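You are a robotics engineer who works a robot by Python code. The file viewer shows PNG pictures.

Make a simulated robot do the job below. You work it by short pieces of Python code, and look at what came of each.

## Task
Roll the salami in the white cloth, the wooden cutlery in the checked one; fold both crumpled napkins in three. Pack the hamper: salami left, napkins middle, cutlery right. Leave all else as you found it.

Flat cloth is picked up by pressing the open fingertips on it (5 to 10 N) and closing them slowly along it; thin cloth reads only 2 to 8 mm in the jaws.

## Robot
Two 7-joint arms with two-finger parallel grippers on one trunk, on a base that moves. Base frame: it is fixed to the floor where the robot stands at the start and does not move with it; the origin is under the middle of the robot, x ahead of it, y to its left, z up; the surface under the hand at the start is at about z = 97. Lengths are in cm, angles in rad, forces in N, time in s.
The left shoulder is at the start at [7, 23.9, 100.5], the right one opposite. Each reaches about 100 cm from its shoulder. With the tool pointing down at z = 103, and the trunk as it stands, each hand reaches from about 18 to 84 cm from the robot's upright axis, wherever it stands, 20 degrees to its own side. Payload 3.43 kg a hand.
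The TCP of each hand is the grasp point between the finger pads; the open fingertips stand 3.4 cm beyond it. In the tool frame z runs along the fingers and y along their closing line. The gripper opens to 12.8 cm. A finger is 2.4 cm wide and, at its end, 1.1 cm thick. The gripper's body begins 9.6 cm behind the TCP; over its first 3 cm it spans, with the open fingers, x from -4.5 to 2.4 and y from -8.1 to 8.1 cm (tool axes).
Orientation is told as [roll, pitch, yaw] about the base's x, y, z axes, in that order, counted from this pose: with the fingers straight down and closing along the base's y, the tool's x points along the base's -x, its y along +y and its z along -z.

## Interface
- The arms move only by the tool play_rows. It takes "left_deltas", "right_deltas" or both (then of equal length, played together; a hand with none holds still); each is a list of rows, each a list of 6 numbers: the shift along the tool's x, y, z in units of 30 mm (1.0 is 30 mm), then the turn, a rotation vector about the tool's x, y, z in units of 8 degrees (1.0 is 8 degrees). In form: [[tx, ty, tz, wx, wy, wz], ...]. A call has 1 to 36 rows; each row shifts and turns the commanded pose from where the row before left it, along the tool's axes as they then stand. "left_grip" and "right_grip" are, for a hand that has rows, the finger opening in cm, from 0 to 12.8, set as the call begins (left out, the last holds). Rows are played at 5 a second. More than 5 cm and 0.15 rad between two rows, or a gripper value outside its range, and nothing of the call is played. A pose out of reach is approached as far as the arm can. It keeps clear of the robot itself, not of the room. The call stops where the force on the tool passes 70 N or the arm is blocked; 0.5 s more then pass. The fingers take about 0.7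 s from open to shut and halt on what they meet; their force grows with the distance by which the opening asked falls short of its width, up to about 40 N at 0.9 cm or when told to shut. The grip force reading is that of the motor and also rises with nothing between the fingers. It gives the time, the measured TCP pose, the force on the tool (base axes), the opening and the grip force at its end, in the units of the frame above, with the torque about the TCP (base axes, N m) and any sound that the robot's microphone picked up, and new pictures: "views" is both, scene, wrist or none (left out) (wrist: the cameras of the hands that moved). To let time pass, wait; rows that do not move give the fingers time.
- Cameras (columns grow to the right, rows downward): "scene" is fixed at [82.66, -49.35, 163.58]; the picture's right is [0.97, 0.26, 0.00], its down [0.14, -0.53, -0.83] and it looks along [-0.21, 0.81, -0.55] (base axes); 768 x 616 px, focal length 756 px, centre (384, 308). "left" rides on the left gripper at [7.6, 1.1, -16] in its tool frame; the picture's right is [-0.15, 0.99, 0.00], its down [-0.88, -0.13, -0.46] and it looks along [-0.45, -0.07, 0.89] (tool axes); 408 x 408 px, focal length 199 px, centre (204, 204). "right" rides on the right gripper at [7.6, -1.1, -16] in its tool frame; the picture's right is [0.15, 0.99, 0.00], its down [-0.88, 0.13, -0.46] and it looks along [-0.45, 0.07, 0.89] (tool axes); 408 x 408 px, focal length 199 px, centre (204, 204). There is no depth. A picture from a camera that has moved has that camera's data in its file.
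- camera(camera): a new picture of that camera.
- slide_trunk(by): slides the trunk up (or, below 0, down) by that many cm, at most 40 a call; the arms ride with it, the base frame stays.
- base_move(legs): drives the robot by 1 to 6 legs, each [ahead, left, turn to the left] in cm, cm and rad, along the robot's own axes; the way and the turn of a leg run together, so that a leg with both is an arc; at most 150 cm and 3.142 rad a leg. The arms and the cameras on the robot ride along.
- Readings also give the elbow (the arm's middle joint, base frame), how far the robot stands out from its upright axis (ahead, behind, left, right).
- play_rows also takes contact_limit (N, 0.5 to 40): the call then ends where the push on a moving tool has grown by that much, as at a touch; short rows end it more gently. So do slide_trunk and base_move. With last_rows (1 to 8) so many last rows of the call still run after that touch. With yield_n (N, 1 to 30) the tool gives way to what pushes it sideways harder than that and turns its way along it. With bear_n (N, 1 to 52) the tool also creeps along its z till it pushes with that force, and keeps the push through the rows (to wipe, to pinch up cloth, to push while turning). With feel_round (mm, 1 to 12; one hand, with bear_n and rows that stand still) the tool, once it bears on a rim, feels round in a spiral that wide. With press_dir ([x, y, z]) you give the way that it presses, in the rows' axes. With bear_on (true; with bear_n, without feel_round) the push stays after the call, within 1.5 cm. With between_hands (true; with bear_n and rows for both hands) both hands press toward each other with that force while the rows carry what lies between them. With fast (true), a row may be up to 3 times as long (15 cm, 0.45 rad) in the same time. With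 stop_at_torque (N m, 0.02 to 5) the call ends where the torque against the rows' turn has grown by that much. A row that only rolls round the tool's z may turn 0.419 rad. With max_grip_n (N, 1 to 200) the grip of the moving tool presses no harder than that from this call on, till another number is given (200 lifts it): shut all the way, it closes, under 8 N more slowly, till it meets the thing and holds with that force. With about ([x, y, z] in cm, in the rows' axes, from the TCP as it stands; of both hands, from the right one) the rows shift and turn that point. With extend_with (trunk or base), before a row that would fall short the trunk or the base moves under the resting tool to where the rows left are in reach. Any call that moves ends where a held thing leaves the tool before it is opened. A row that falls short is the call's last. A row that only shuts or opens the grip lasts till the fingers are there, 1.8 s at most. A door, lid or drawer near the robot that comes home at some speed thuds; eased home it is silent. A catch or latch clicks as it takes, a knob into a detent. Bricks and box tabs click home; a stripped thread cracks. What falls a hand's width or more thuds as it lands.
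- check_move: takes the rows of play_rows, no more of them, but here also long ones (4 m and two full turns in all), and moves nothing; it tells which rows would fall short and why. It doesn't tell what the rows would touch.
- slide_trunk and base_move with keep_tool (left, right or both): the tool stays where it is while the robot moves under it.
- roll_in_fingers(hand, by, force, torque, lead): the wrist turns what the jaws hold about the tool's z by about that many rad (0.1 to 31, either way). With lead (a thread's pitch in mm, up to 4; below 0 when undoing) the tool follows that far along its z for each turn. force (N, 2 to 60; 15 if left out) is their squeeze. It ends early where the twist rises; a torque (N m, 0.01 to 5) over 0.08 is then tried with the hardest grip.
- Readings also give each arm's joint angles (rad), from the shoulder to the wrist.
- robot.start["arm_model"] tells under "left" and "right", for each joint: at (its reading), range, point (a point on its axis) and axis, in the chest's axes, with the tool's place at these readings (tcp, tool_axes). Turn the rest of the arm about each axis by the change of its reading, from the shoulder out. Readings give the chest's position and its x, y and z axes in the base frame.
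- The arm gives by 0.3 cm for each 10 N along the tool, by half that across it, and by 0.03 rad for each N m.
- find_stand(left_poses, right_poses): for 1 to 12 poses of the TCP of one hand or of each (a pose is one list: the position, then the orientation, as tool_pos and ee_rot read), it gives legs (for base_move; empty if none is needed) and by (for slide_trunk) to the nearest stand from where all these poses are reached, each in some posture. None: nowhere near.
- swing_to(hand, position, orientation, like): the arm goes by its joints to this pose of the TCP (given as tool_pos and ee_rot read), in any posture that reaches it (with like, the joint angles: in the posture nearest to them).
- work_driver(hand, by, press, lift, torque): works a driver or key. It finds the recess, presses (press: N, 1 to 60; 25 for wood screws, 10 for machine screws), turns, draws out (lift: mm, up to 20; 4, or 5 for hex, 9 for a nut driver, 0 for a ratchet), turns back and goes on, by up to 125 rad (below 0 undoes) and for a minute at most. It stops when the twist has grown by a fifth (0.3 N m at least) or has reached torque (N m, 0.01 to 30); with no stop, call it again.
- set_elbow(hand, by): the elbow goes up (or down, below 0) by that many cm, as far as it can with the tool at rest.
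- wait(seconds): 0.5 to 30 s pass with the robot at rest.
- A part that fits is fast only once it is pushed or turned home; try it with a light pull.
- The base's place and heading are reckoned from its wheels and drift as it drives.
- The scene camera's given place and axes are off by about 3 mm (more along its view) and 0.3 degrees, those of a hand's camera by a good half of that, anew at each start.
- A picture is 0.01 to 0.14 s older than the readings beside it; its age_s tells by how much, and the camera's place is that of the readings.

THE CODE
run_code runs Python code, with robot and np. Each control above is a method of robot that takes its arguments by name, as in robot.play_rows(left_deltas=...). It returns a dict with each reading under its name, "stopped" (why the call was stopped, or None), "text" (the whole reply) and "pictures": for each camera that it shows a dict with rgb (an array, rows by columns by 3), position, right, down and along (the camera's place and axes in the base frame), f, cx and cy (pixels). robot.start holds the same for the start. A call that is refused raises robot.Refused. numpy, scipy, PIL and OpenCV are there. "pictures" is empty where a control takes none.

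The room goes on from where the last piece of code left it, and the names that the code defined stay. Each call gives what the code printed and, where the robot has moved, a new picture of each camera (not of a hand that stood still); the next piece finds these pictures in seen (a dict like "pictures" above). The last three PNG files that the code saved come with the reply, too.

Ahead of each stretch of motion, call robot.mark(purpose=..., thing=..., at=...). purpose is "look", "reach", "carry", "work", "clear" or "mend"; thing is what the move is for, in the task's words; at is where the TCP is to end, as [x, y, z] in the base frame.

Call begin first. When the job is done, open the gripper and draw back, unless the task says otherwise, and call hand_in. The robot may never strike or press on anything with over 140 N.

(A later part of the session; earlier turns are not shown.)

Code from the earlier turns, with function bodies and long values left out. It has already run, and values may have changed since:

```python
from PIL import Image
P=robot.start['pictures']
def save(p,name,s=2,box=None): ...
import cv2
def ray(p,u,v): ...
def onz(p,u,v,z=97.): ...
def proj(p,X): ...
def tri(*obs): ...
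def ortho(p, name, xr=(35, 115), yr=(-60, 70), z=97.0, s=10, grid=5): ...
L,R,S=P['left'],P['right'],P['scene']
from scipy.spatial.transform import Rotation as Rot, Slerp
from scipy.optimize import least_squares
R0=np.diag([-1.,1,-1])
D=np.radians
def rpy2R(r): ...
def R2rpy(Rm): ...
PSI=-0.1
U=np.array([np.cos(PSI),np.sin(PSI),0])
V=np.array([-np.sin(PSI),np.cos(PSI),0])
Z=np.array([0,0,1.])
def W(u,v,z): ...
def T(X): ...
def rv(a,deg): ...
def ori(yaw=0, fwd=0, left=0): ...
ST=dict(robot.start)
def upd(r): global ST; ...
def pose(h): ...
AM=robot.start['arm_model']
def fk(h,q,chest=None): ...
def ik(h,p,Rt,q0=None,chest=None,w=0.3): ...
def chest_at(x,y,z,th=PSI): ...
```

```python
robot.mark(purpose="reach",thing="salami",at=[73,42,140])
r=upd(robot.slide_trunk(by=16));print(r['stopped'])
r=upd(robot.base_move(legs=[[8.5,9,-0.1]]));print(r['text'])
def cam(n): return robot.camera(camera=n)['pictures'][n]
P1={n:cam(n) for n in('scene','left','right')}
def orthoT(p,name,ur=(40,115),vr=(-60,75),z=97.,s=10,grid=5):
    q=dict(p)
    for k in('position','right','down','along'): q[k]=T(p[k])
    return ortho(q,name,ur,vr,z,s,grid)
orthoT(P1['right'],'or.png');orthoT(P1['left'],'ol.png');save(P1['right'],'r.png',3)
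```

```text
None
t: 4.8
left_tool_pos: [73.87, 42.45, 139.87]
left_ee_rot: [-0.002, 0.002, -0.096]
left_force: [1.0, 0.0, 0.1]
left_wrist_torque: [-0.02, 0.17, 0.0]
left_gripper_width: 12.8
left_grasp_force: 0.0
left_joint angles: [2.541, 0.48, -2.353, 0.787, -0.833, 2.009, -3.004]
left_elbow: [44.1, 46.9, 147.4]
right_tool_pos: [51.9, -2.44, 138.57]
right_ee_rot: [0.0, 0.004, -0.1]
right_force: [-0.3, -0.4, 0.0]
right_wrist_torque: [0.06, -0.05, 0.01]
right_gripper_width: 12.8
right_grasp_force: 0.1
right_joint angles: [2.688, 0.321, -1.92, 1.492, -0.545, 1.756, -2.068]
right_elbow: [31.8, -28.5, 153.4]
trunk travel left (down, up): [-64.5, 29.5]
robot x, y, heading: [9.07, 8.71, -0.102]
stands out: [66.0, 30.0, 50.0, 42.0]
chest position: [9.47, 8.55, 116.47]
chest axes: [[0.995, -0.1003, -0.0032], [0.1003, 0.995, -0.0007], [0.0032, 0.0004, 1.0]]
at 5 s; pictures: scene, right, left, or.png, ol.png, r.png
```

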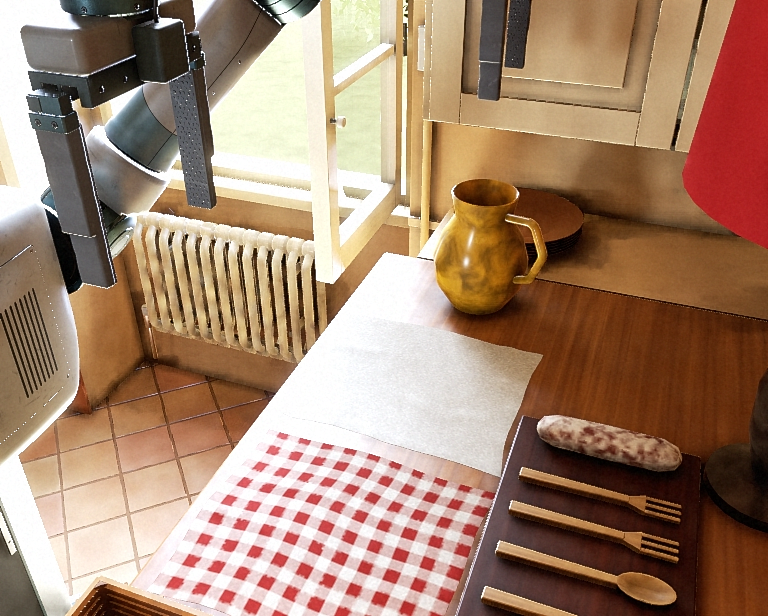

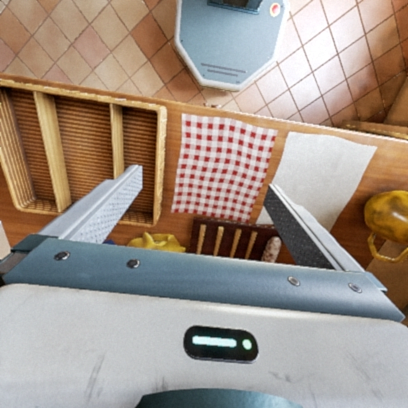

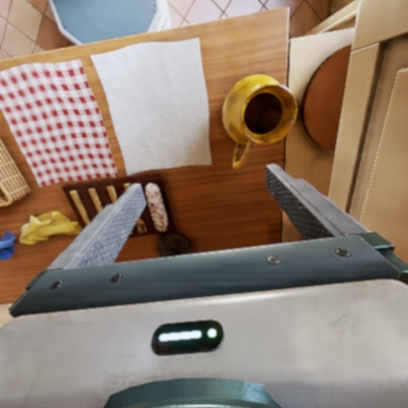

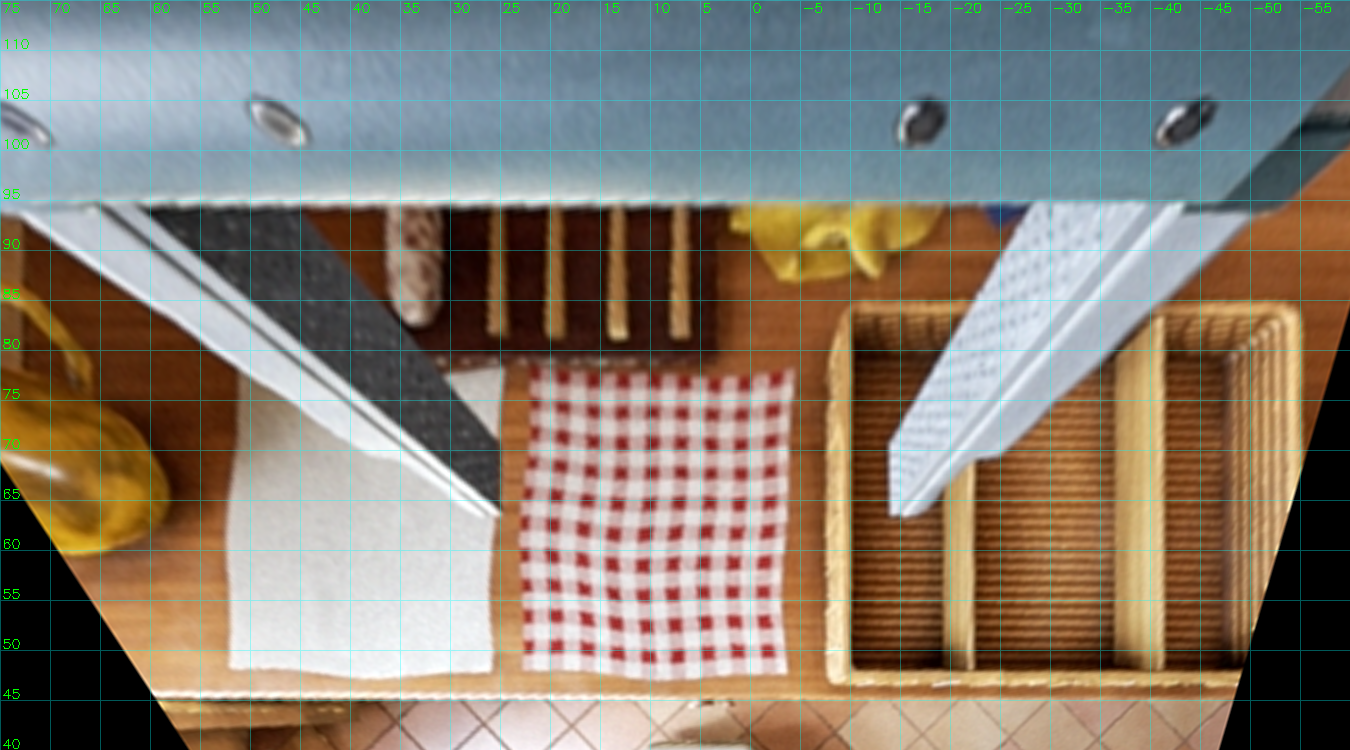

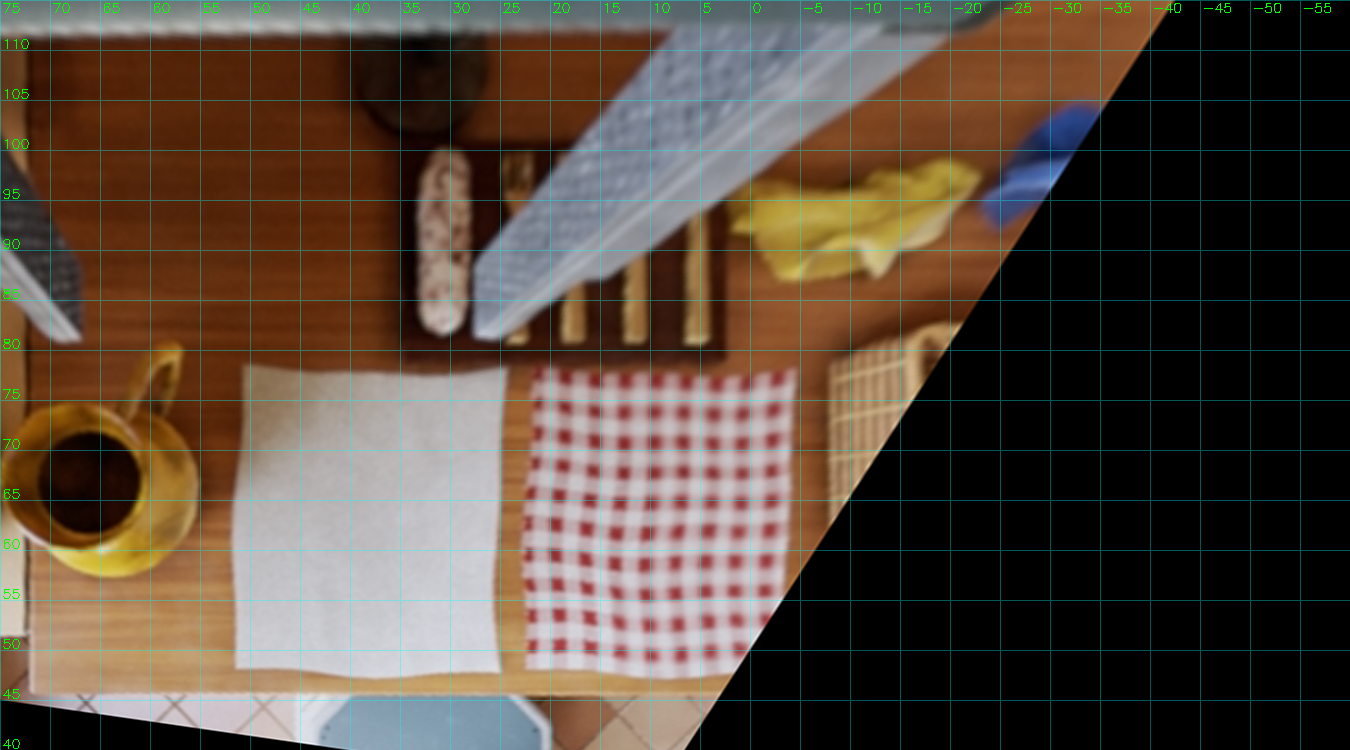

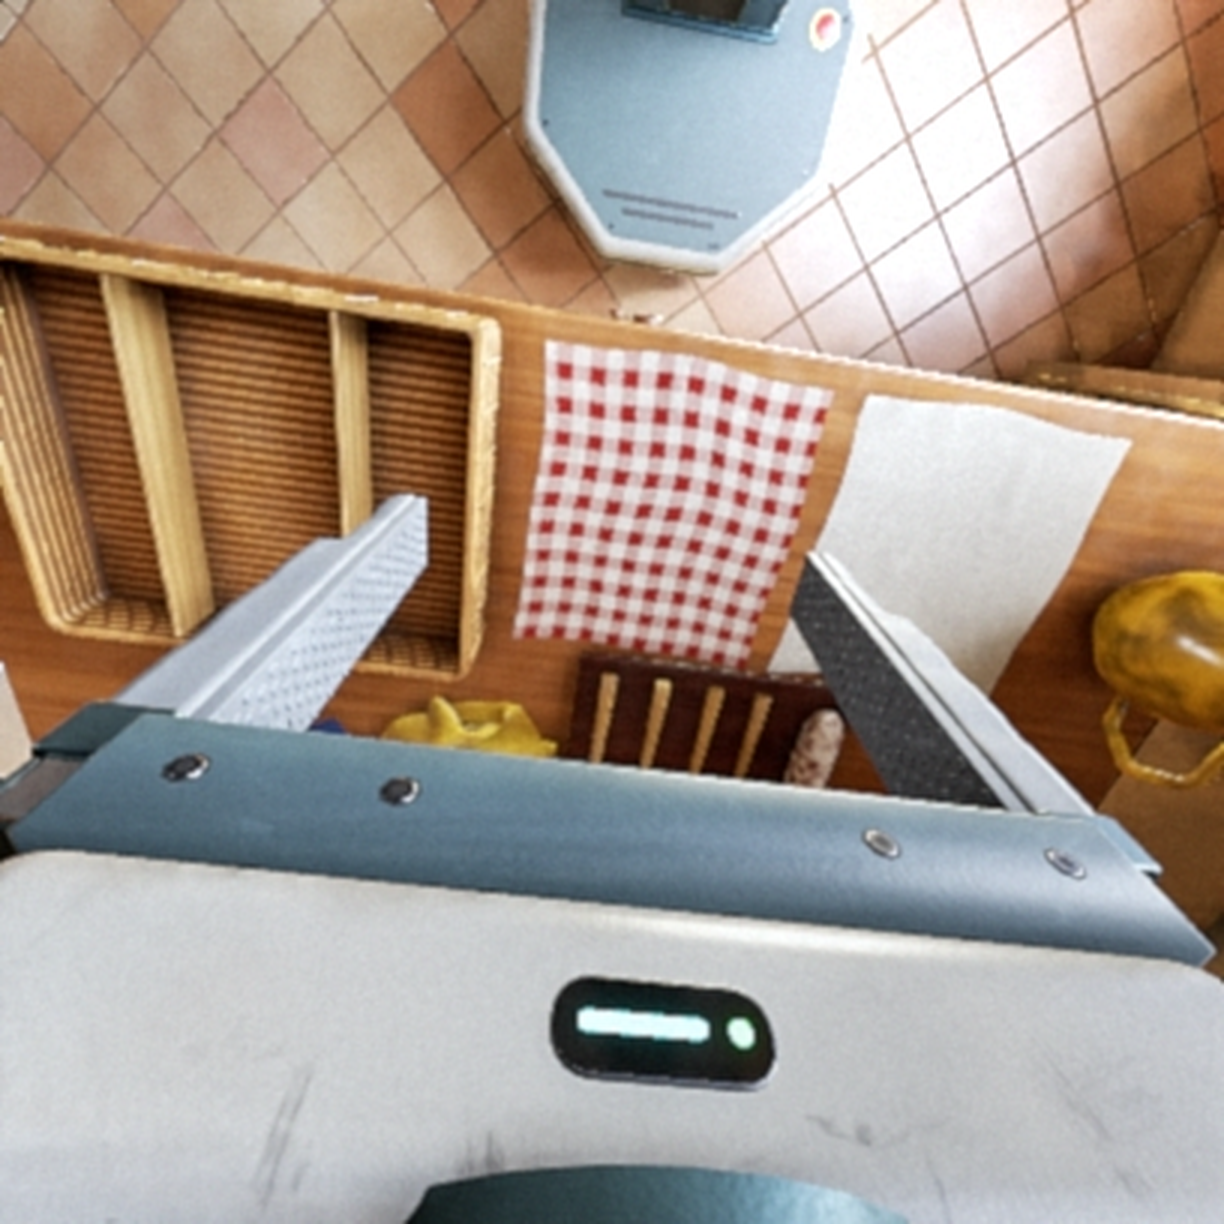

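```python
from scipy.interpolate import PchipInterpolator
def sample(p0,R_0,wps,step=3.5,rstep=0.125,n=None,ease=True):
    ps=[np.array(p0,float)]+[np.array(w[0],float) for w in wps];Rs=[R_0]+[w[1] for w in wps]
    seg=[max(np.linalg.norm(ps[i+1]-ps[i])/(wps[i][2] if len(wps[i])>2 else step),np.linalg.norm(Rot.from_matrix(Rs[i].T@Rs[i+1]).as_rotvec())/rstep,1e-3) for i in range(len(wps))]
    s=np.r_[0,np.cumsum(seg)]
    f=PchipInterpolator(s,np.array(ps)) if len(ps)>2 else (lambda x: ps[0]+np.outer(x/s[-1],ps[1]-ps[0]))
    sl=Slerp(s,Rot.from_matrix(np.array(Rs)))
    if n is None: n=int(np.ceil(s[-1]+(1.5 if ease and s[-1]>1.5 else 0)))
    wt=np.ones(n)
    if ease and n>=4: wt[0]=.5;wt[-1]=.35;wt[-2]=.75
    x=np.clip(np.cumsum(wt)/wt.sum()*s[-1],0,s[-1])
    return list(zip(f(x),sl(x).as_matrix()))
def torows(p0,R_0,tr):
    rows=[];p,Rm=p0,R_0
    for q,Q in tr:
        rows.append(np.r_[Rm.T@(q-p)/3,Rot.from_matrix(Rm.T@Q).as_rotvec()/D(8)].round(5).tolist());p,Rm=q,Q
    return rows
CMD={'left':None,'right':None}
def startpose(h,cmd):
    return CMD[h] if (cmd and CMD[h] is not None) else pose(h)
def plan(left=None,right=None,step=3.5,rstep=0.125,n=None,ease=True,hold=0,cmd=False):
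    hs={h:w for h,w in(('left',left),('right',right)) if w}
    N=n or max(len(sample(*startpose(h,cmd),w,step,rstep,None,ease)) for h,w in hs.items())
    while True:
        out={h+'_deltas':torows(*startpose(h,cmd),sample(*startpose(h,cmd),w,step,rstep,N,ease)) for h,w in hs.items()}
        A=np.vstack(list(out.values()))
        if np.linalg.norm(A[:,:3],axis=1).max()*3<4.9 and np.linalg.norm(A[:,3:],axis=1).max()*D(8)<.148: break
        N+=1
    for k in out: out[k]+=[[0.]*6]*hold
    return out,hs
def rep(r=None,hs=('left','right')):
    if r is not None and r.get('stopped'): print('STOPPED',r['stopped'])
    for h in hs:
        p,Rm=pose(h)
        print(h,'tcp',T(p),'tip',T(p+Rm[:,2]*3.4),'z',T(Rm[:,2]),'F',T(ST[h+'_force']),'w',ST[h+'_gripper_width'],'gf',ST[h+'_grasp_force'],'q',np.array(ST[h+'_joint angles']),'elb',ST[h+'_elbow'])
    if r is not None:
        for l in r['text'].split('\n'):
            if l.split(':')[0] not in robot.start and not l.startswith('at '): print('  >',l)
def go(left=None,right=None,lg=None,rg=None,step=3.5,rstep=0.125,n=None,ease=True,hold=0,cmd=False,quiet=False,**kw):
    out,hs=plan(left,right,step,rstep,n,ease,hold,cmd)
    N=len(next(iter(out.values())))
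    for i in range(0,N,36):
        a={k:v[i:i+36] for k,v in out.items()}
        if lg is not None: a['left_grip']=lg
        if rg is not None: a['right_grip']=rg
        r=upd(robot.play_rows(**a,**kw))
        if r['stopped']: break
    for h,w in hs.items(): CMD[h]=None if (r['stopped'] or 'bear_n' in kw) else (np.array(w[-1][0],float),w[-1][1])
    if not quiet or r['stopped']: print('rows',N,'t',r['t']);rep(r,hs)
    return r
def chk(left=None,right=None,**kw):
    out,hs=plan(left,right,**kw)
    N=len(next(iter(out.values())))
    if N>36:
        out={h+'_deltas':torows(*pose(h),sample(*pose(h),w,n=36)) for h,w in hs.items()}
    print(N,robot.check_move(**out)['text'])
def mark(purpose,thing,at): robot.mark(purpose=purpose,thing=thing,at=[round(float(x),1) for x in at])
def tipw(u,v,z,Rm,d=3.4): return (W(u,v,z)-Rm[:,2]*d,Rm)
o=ori(0,20)
wp=[(W(78,36,123),ori(0,14)),(W(85,31.6,111.7),o)]
chk(left=wp)
mark('reach','salami',W(88.4,31.6,102.3))
r=go(left=wp,lg=6.6)
```

```text
13 every row is in reach
rows 13 t 8.8
left tcp [ 84.92  31.55 111.8 ] tip [ 86.09  31.55 108.6 ] z [ 0.34  0.   -0.94] F [ 0.44 -0.36  0.8 ] w 6.6 gf 0.0 q [ 2.17  0.48 -2.16  1.37 -1.24  1.17 -2.39] elb [53.5, 45.5, 137.2]
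  > left joints allow a turn about the tool's z of: [0.524, -5.411]
at 9 s; pictures: scene, left
```

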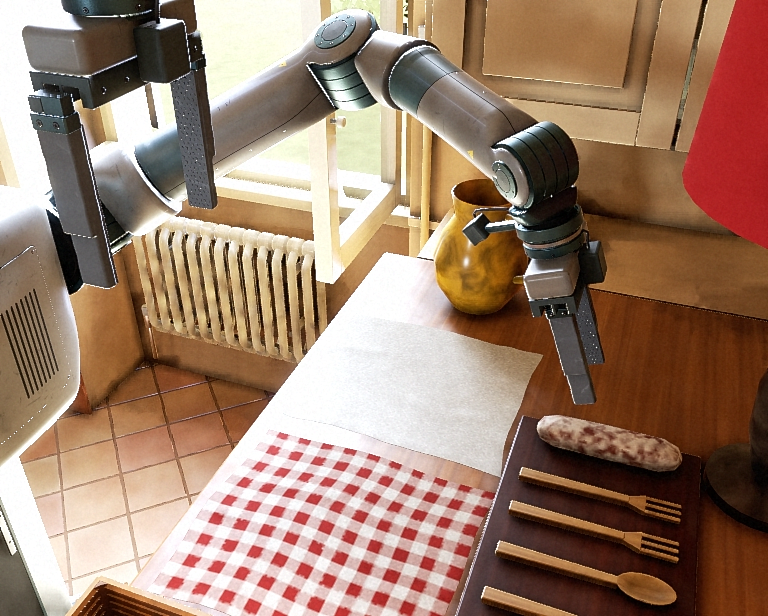

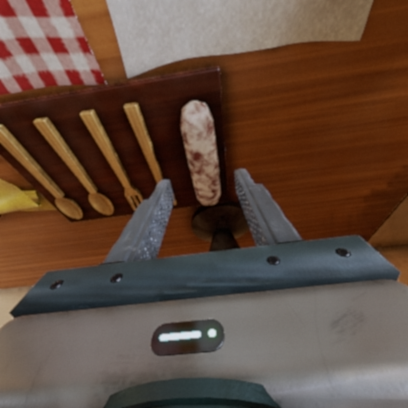

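```python
PA=dict(seen)
orthoT(seen['left'],'ol.png',(72,108),(-5,45),99.2,24,2)
orthoT(seen['scene'],'os.png',(72,108),(-5,45),99.2,24,2)
def overlay(p,pts,name,s=3,box=None):
    im=np.array(Image.fromarray(p['rgb']).resize((p['rgb'].shape[1]*s,p['rgb'].shape[0]*s),Image.LANCZOS))
    for X in pts:
        u,v=proj(p,X)*s; cv2.circle(im,(int(round(u)),int(round(v))),3,(0,255,0),-1)
    im=Image.fromarray(im)
    if box: im=im.crop([b*s for b in box])
    im.save(name)
def tipcorners(h):
    p,Rm=pose(h);w=ST[h+'_gripper_width']/2
    return [p+Rm@np.array([x,sg*y,3.4]) for x in(-1.2,1.2) for sg in(-1,1) for y in(w,w+1.1)]
overlay(seen['scene'],tipcorners('left')+[seen['left']['position']],'a.png',5,(450,200,700,480))
```

```text
at 9 s; pictures: ol.png, os.png, a.png
```

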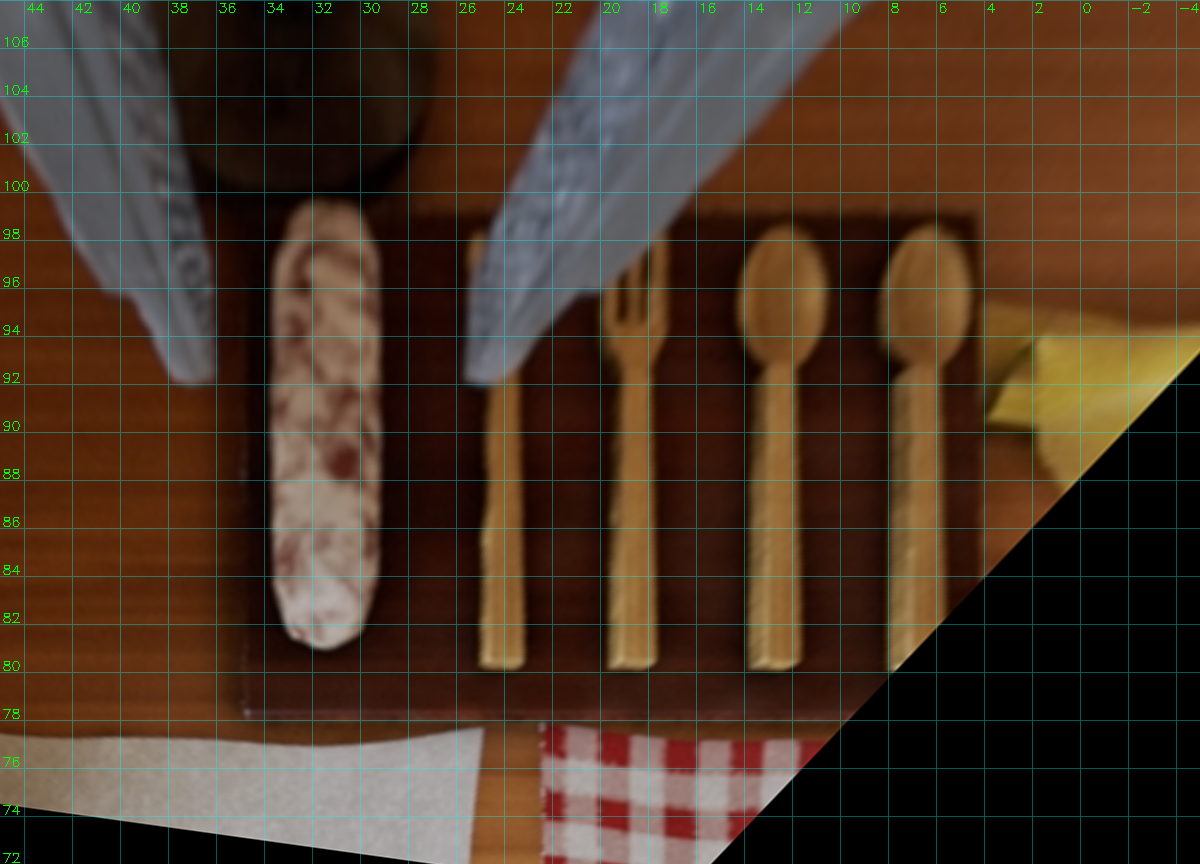

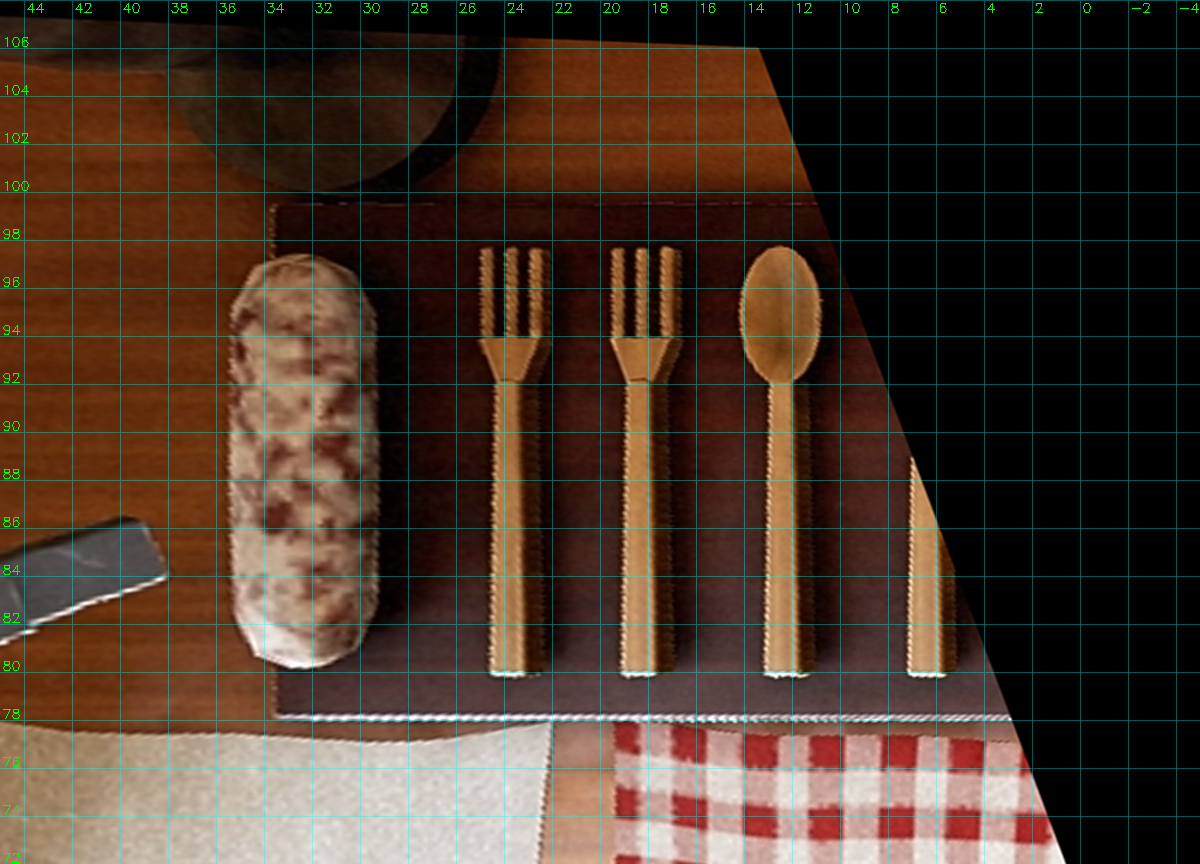

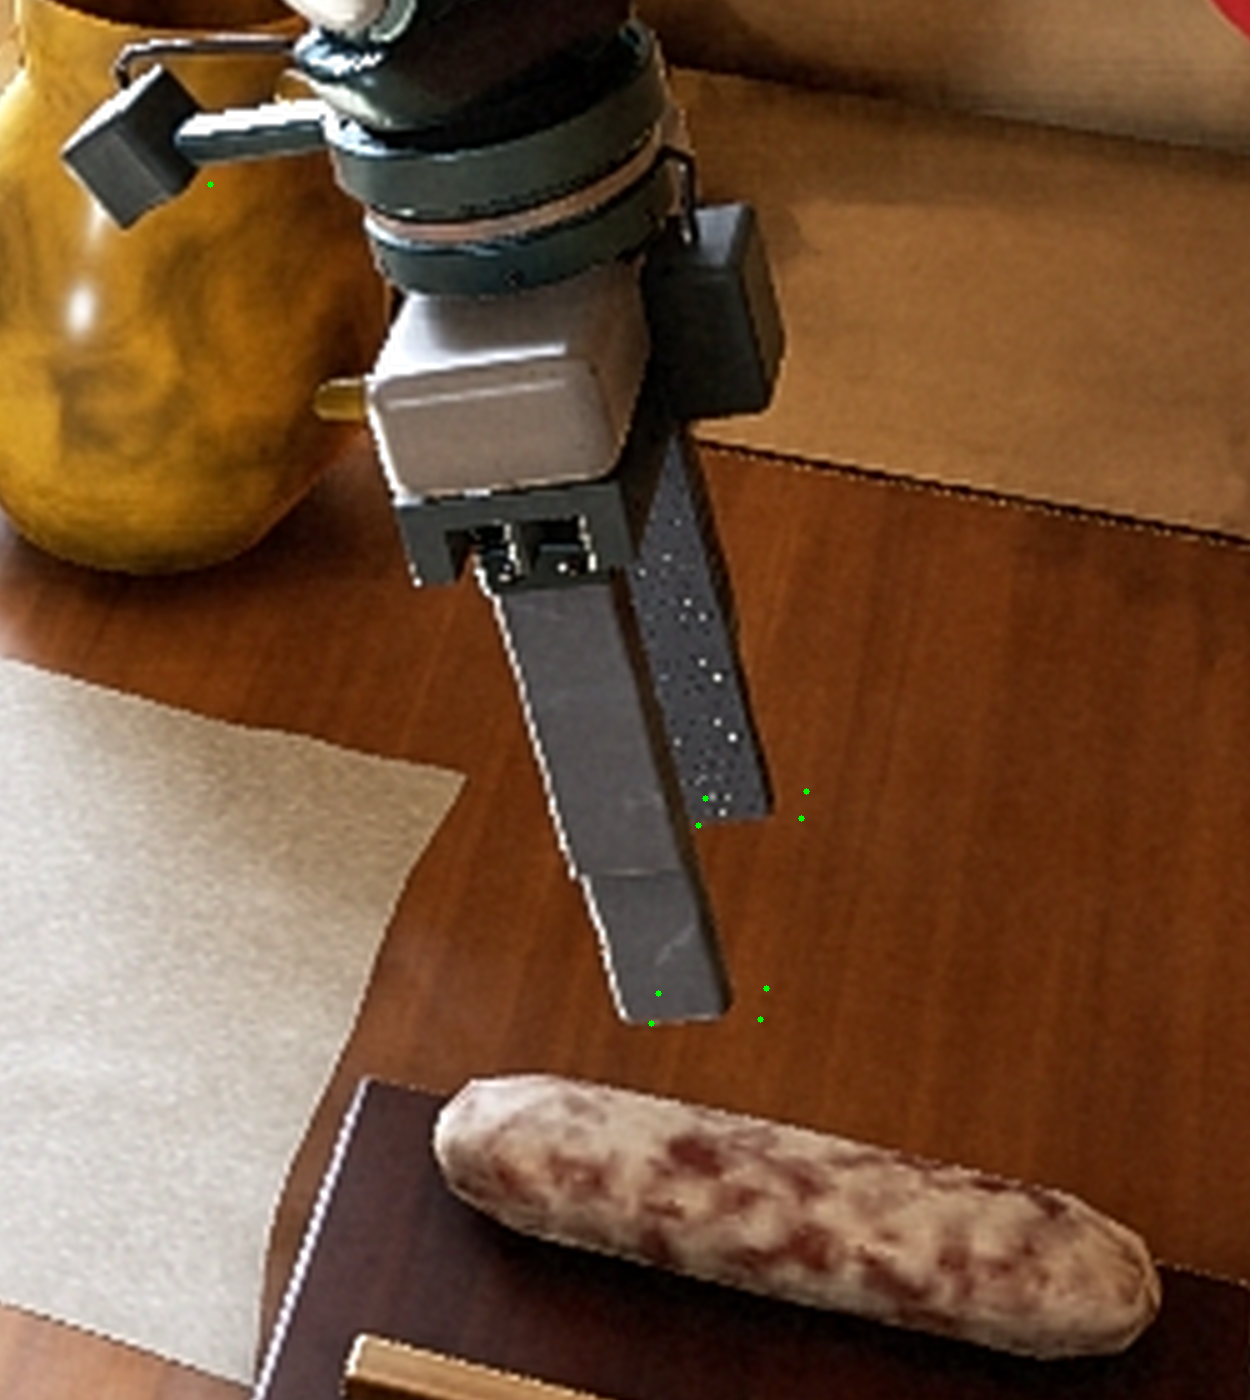

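```python
SC_OFF=np.array(P['scene']['right'])*0.7
def sc(p=None):
    q=dict(p if p is not None else seen['scene']);q['position']=np.array(q['position'])+SC_OFF;return q
def grip(lg=None,rg=None,n=1,quiet=False,**kw):
    a={}
    if lg is not None: a.update(left_deltas=[[0.]*6]*n,left_grip=lg)
    if rg is not None: a.update(right_deltas=[[0.]*6]*n,right_grip=rg)
    r=upd(robot.play_rows(**a,**kw))
    if not quiet: rep(r,[h for h,g in(('left',lg),('right',rg)) if g is not None])
    return r
o=ori(0,20)
r=go(left=[tipw(89.5,31.5,100.15,o,2.1)],step=2.5)
r=grip(lg=0,max_grip_n=15)
```

```text
rows 6 t 10.5
left tcp [ 87.84  30.97 105.04] tip [ 89.01  30.79 101.85] z [ 0.34 -0.05 -0.94] F [-18.49  -1.05  47.9 ] w 6.64 gf 1.9 q [ 2.02  0.46 -2.15  1.26 -1.25  1.06 -2.45] elb [56.4, 44.4, 132.1]
  > left joints allow a turn about the tool's z of: [0.524, -5.411]
left tcp [ 88.17  30.13 105.31] tip [ 89.37  29.95 102.13] z [ 0.35 -0.05 -0.93] F [-10.68 -16.75  50.  ] w 2.2 gf 9.7 q [ 2.02  0.45 -2.14  1.26 -1.26  1.06 -2.44] elb [56.5, 44.0, 132.1]
  > left_mean force: [-14.66, -8.13, 48.86]
  > right_mean force: [0.04, 0.04, 0.51]
  > left joints allow a turn about the tool's z of: [0.524, -5.411]
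at 17 s; pictures: scene, right, left
```

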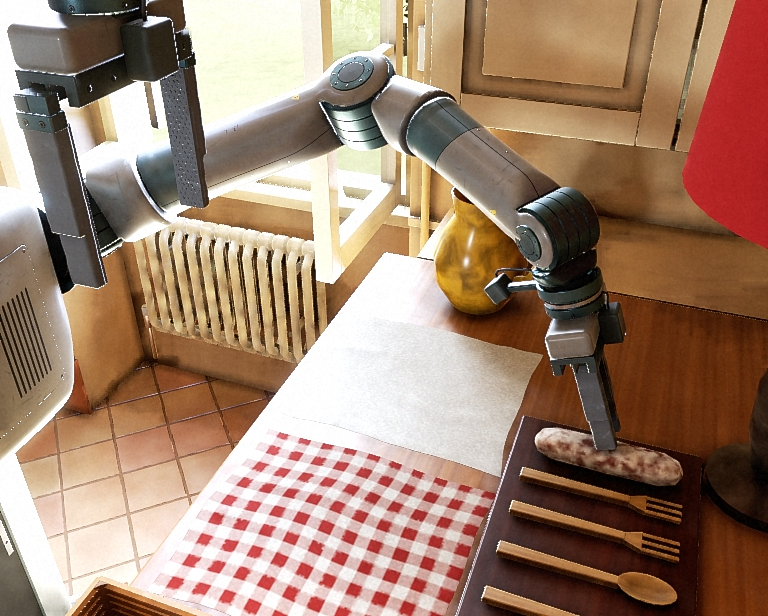

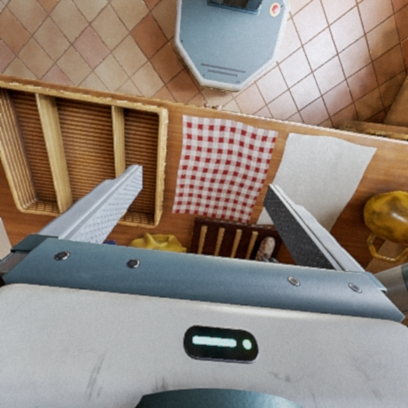

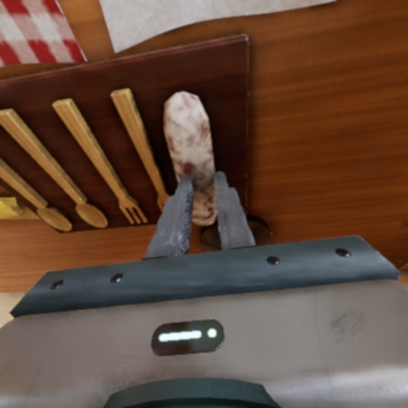

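```python
print(r['text'])
PB=dict(seen)
orthoT(seen['left'],'ol.png',(72,108),(10,45),100.1,24,2)
overlay(sc(),tipcorners('left'),'a.png',5,(500,330,720,520))
save(seen['left'],'l.png',4,(80,20,330,270))
print(plan(left=[tipw(89.5,31.5,100.15,o,2.1)],step=2.5)[0])
```

```text
t: 16.6
left_tool_pos: [90.74, 21.18, 105.31]
left_ee_rot: [-0.056, -0.36, -0.092]
left_force: [-12.3, -15.6, 50.0]
left_mean force: [-14.66, -8.13, 48.86]
left_wrist_torque: [-1.14, 0.68, -0.05]
left_gripper_width: 2.2
left_grasp_force: 9.7
left_joint angles: [2.018, 0.45, -2.143, 1.258, -1.26, 1.059, -2.435]
left_elbow: [56.5, 44.0, 132.1]
right_tool_pos: [51.31, -2.85, 138.75]
right_ee_rot: [0.002, 0.0, -0.099]
right_force: [-0.4, 0.0, 0.7]
right_mean force: [0.04, 0.04, 0.51]
right_wrist_torque: [-0.01, -0.07, 0.01]
right_gripper_width: 12.8
right_grasp_force: 0.3
right_joint angles: [2.683, 0.316, -1.922, 1.485, -0.546, 1.756, -2.072]
right_elbow: [32.0, -28.4, 153.4]
left joints allow a turn about the tool's z of: [0.524, -5.411]
trunk travel left (down, up): [-64.5, 29.5]
robot x, y, heading: [9.08, 8.7, -0.102]
stands out: [82.0, 30.0, 48.0, 43.0]
chest position: [8.71, 8.17, 116.52]
chest axes: [[0.9949, -0.1006, 0.0033], [0.1005, 0.9949, 0.0033], [-0.0037, -0.003, 1.0]]
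{'left_deltas': [[0.09031, 0.25651, 0.51995, -0.19059, 0.0399, 0.02576], [0.08829, 0.24225, 0.52708, -0.19059, 0.0399, 0.02576]]}
at 17 s; pictures: ol.png, a.png, l.png
```

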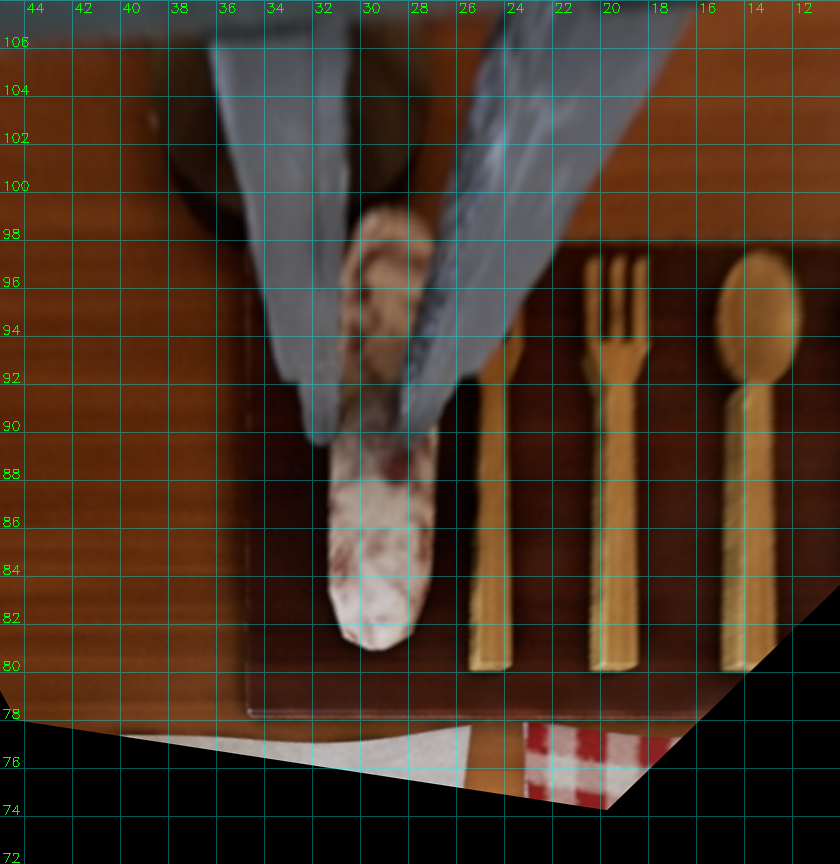

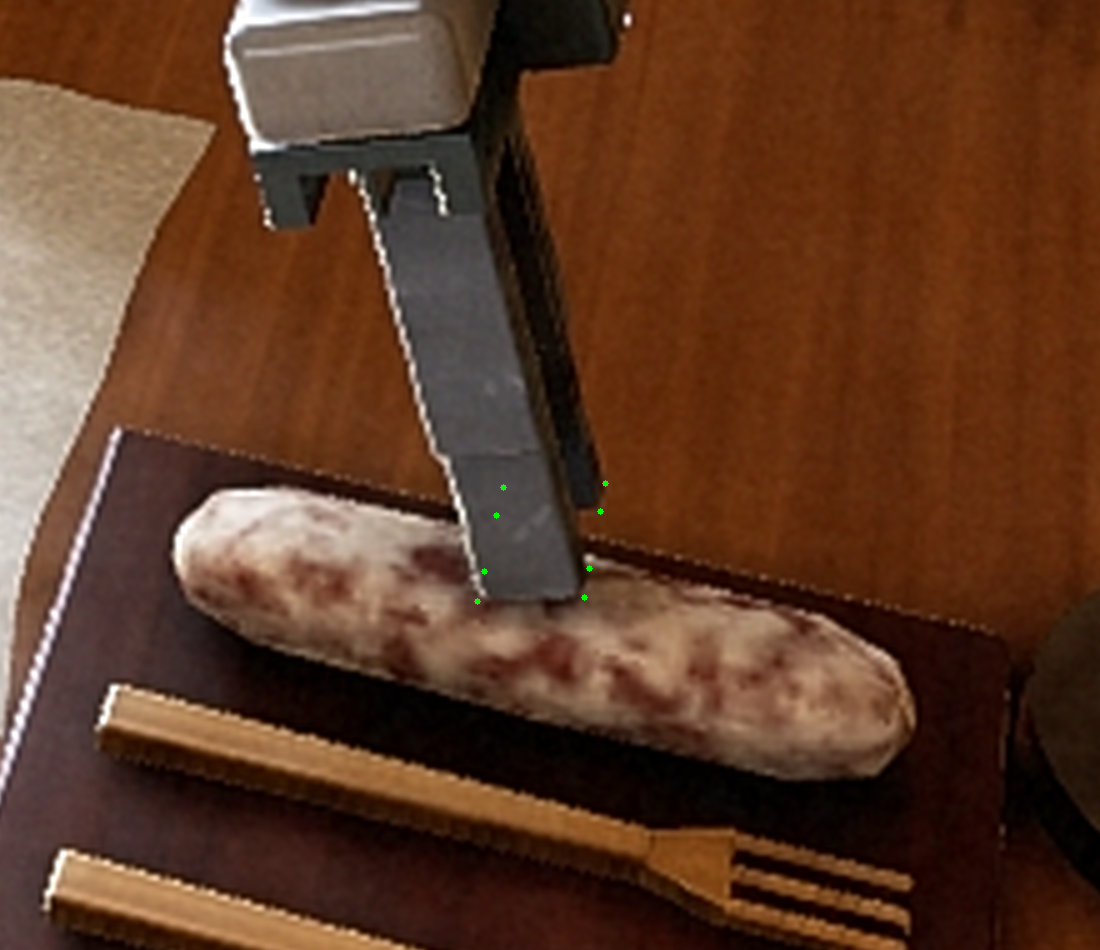

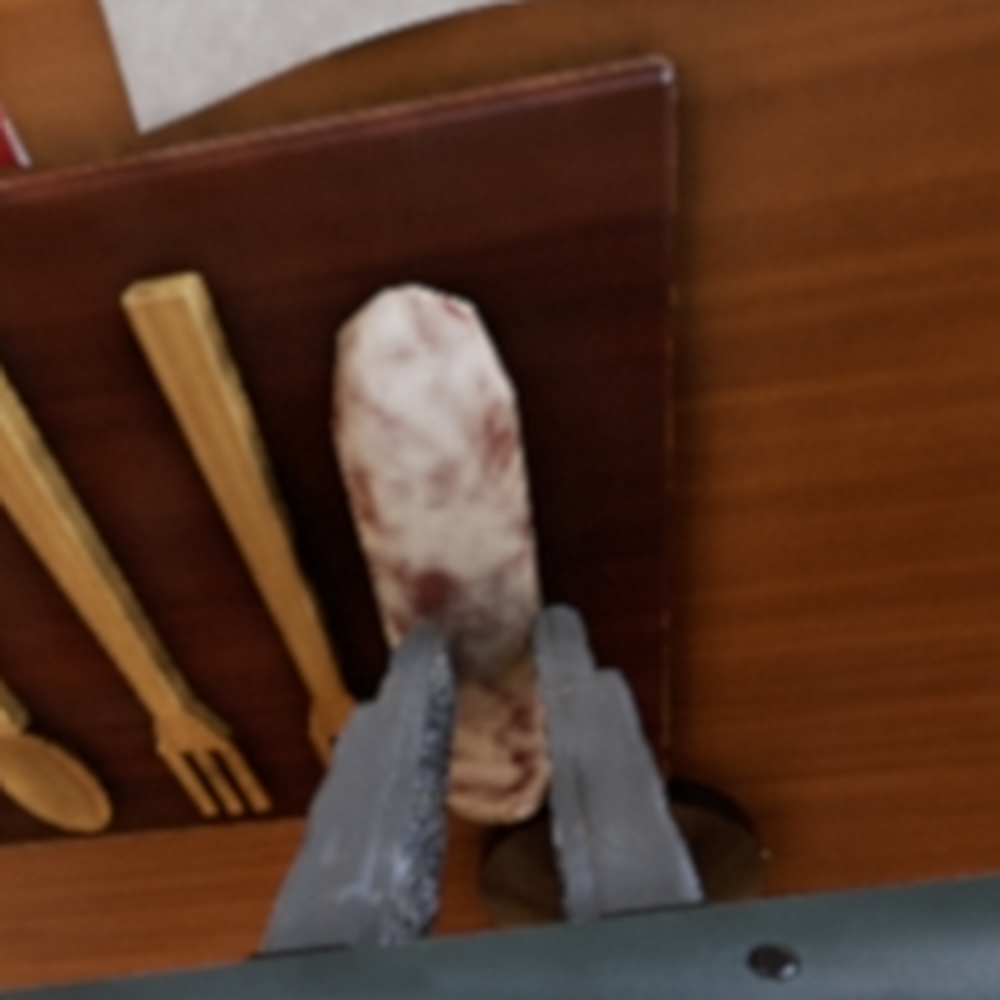

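```python
mark('mend','salami',W(86.8,29.1,107.5))
r=go(left=[(CMD['left'][0]-o[:,2]*3.8,o)],cmd=True,step=1.6)
r=go(left=[(W(86.8,29.1,107.5),o)],lg=7.0,cmd=True,step=1.0,hold=1,views='both')
orthoT(seen['left'] if False else r['pictures']['left'],'ol.png',(72,108),(10,45),100.1,24,2)
```

```text
rows 4 t 18.3
left tcp [ 87.4   31.58 105.71] tip [ 88.56  31.57 102.51] z [ 0.34 -0.   -0.94] F [ 1.06 -0.6   1.  ] w 0.0 gf 2.3 q [ 2.07  0.46 -2.19  1.31 -1.27  1.08 -2.4 ] elb [55.6, 44.5, 133.8]
  > left joints allow a turn about the tool's z of: [0.524, -5.411]
rows 6 t 19.8
left tcp [ 86.75  29.1  107.57] tip [ 87.9   29.08 104.37] z [ 0.34 -0.   -0.94] F [ 0.75 -0.43  0.3 ] w 7.04 gf 0.2 q [ 2.09  0.42 -2.17  1.32 -1.26  1.11 -2.37] elb [55.5, 43.1, 135.0]
  > left joints allow a turn about the tool's z of: [0.524, -5.411]
at 20 s; pictures: scene, right, left, ol.png
```

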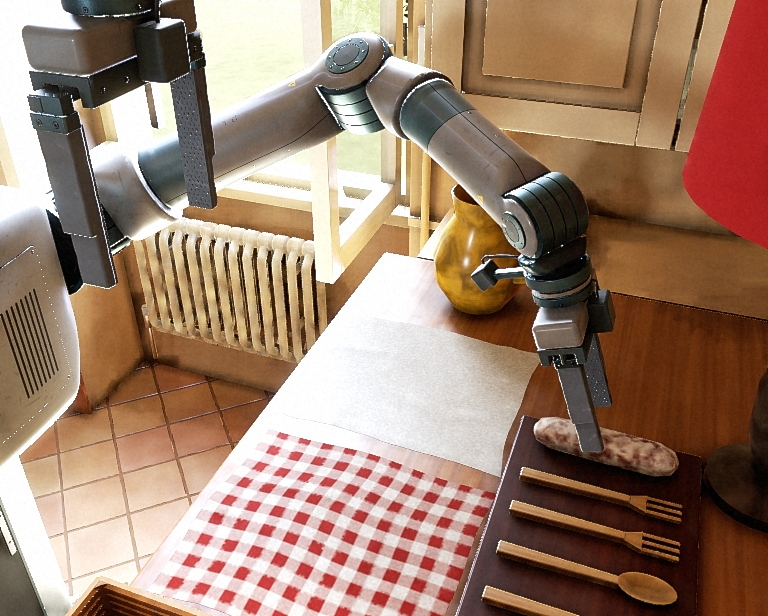

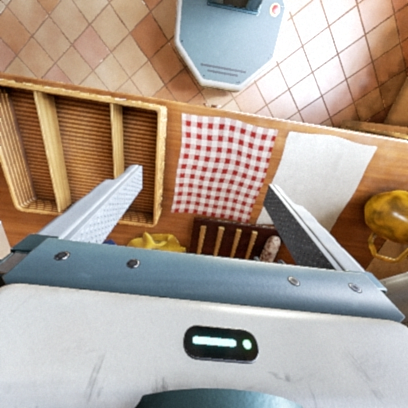

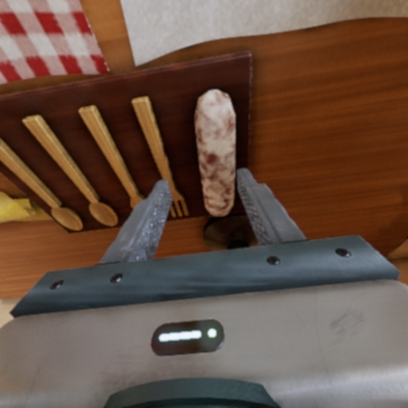

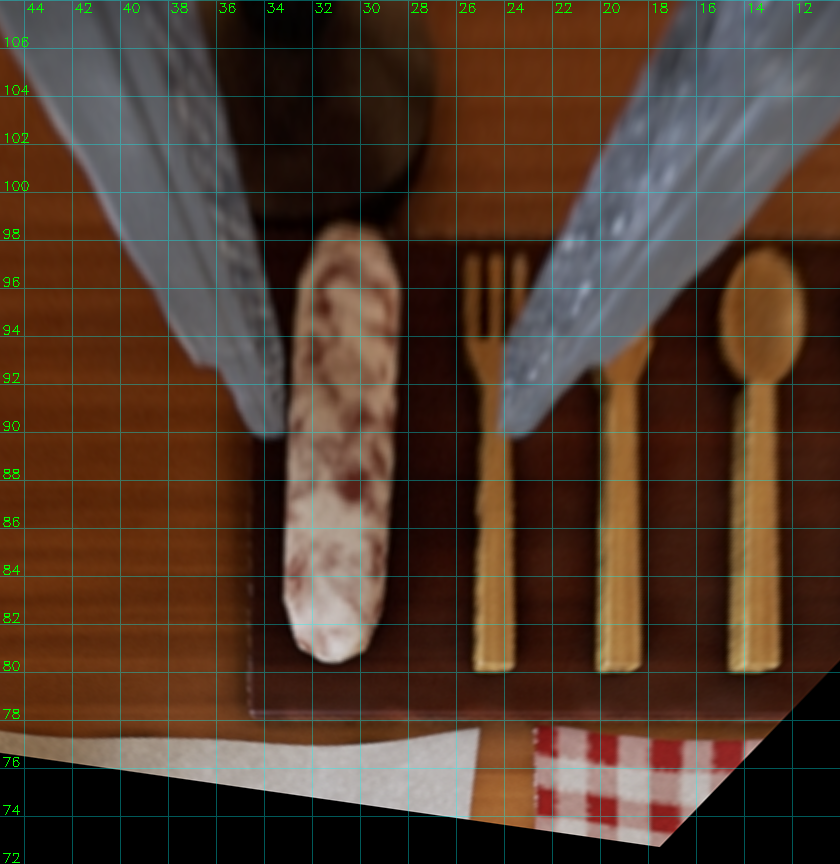

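```python
o=ori(-3,20)
mark('reach','salami',tipw(89.2,30.8,100.15,o,2.1)[0])
g=tipw(89.2,30.8,100.15,o,2.1)
r=go(left=[(g[0]-o[:,2]*4.8,o),g],step=1.5,contact_limit=6)
if not r['stopped'] and np.linalg.norm(pose('left')[0]-g[0])<0.4:
    r=grip(lg=0,max_grip_n=15)
```

```text
rows 6 t 23.1
left tcp [ 88.55  30.8  102.09] tip [89.71 30.81 98.89] z [ 0.34  0.   -0.94] F [ 1.19 -0.89  1.3 ] w 7.04 gf 0.3 q [ 2.    0.43 -2.18  1.29 -1.32  1.05 -2.43] elb [56.9, 43.4, 131.5]
  > left joints allow a turn about the tool's z of: [0.524, -5.585]
left tcp [ 88.51  30.83 102.06] tip [89.69 30.84 98.87] z [ 0.35  0.   -0.94] F [ 1.28 -0.78  1.3 ] w 4.15 gf 11.9 q [ 2.    0.44 -2.18  1.29 -1.33  1.04 -2.42] elb [56.9, 43.6, 131.5]
  > left_mean force: [0.58, -0.62, 1.49]
  > right_mean force: [-0.68, 0.37, 0.33]
  > left joints allow a turn about the tool's z of: [0.524, -5.585]
at 27 s; pictures: scene, left
```

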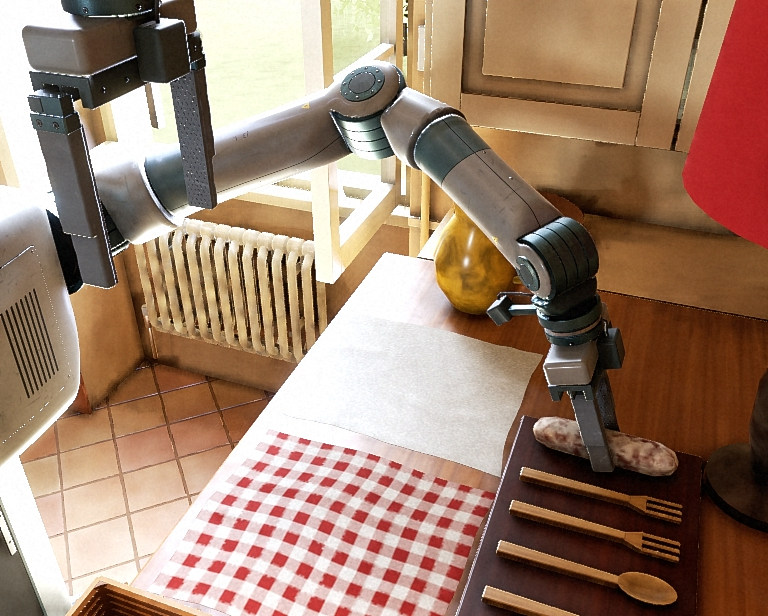

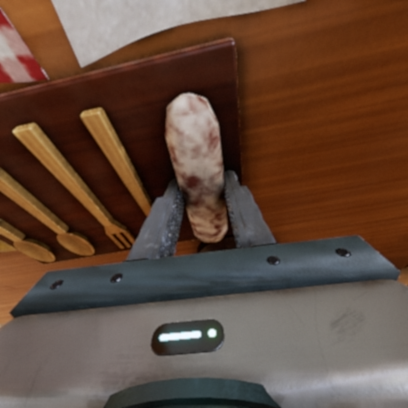

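```python
oS=rv(Z,93)@o
def held(u,v,z,Rm,d=2.1): return tipw(u,v,z,Rm,d)
mark('carry','salami',held(58.7,38.6,99.1,oS)[0])
wp=[held(88,30.8,104,o)+(2.5,),held(76,34,107,rv(Z,40)@o),held(60,38.4,104,oS),held(58.7,38.6,100.8,oS)+(2.,)]
chk(left=wp)
r=go(left=wp,views='both')
orthoT(r['pictures']['left'],'ol.png',(42,82),(15,60),97,20,2)
```

```text
18 every row is in reach
rows 18 t 30.9
left tcp [ 58.72  37.91 102.85] tip [58.65 39.07 99.66] z [-0.02  0.34 -0.94] F [ 0.32 -0.17 -1.1 ] w 4.15 gf 11.5 q [ 2.21  0.69 -2.17  2.1  -1.32  1.55 -0.35] elb [49.8, 53.6, 136.0]
  > left joints allow a turn about the tool's z of: [2.618, -3.491]
at 31 s; pictures: scene, left, ol.png
```

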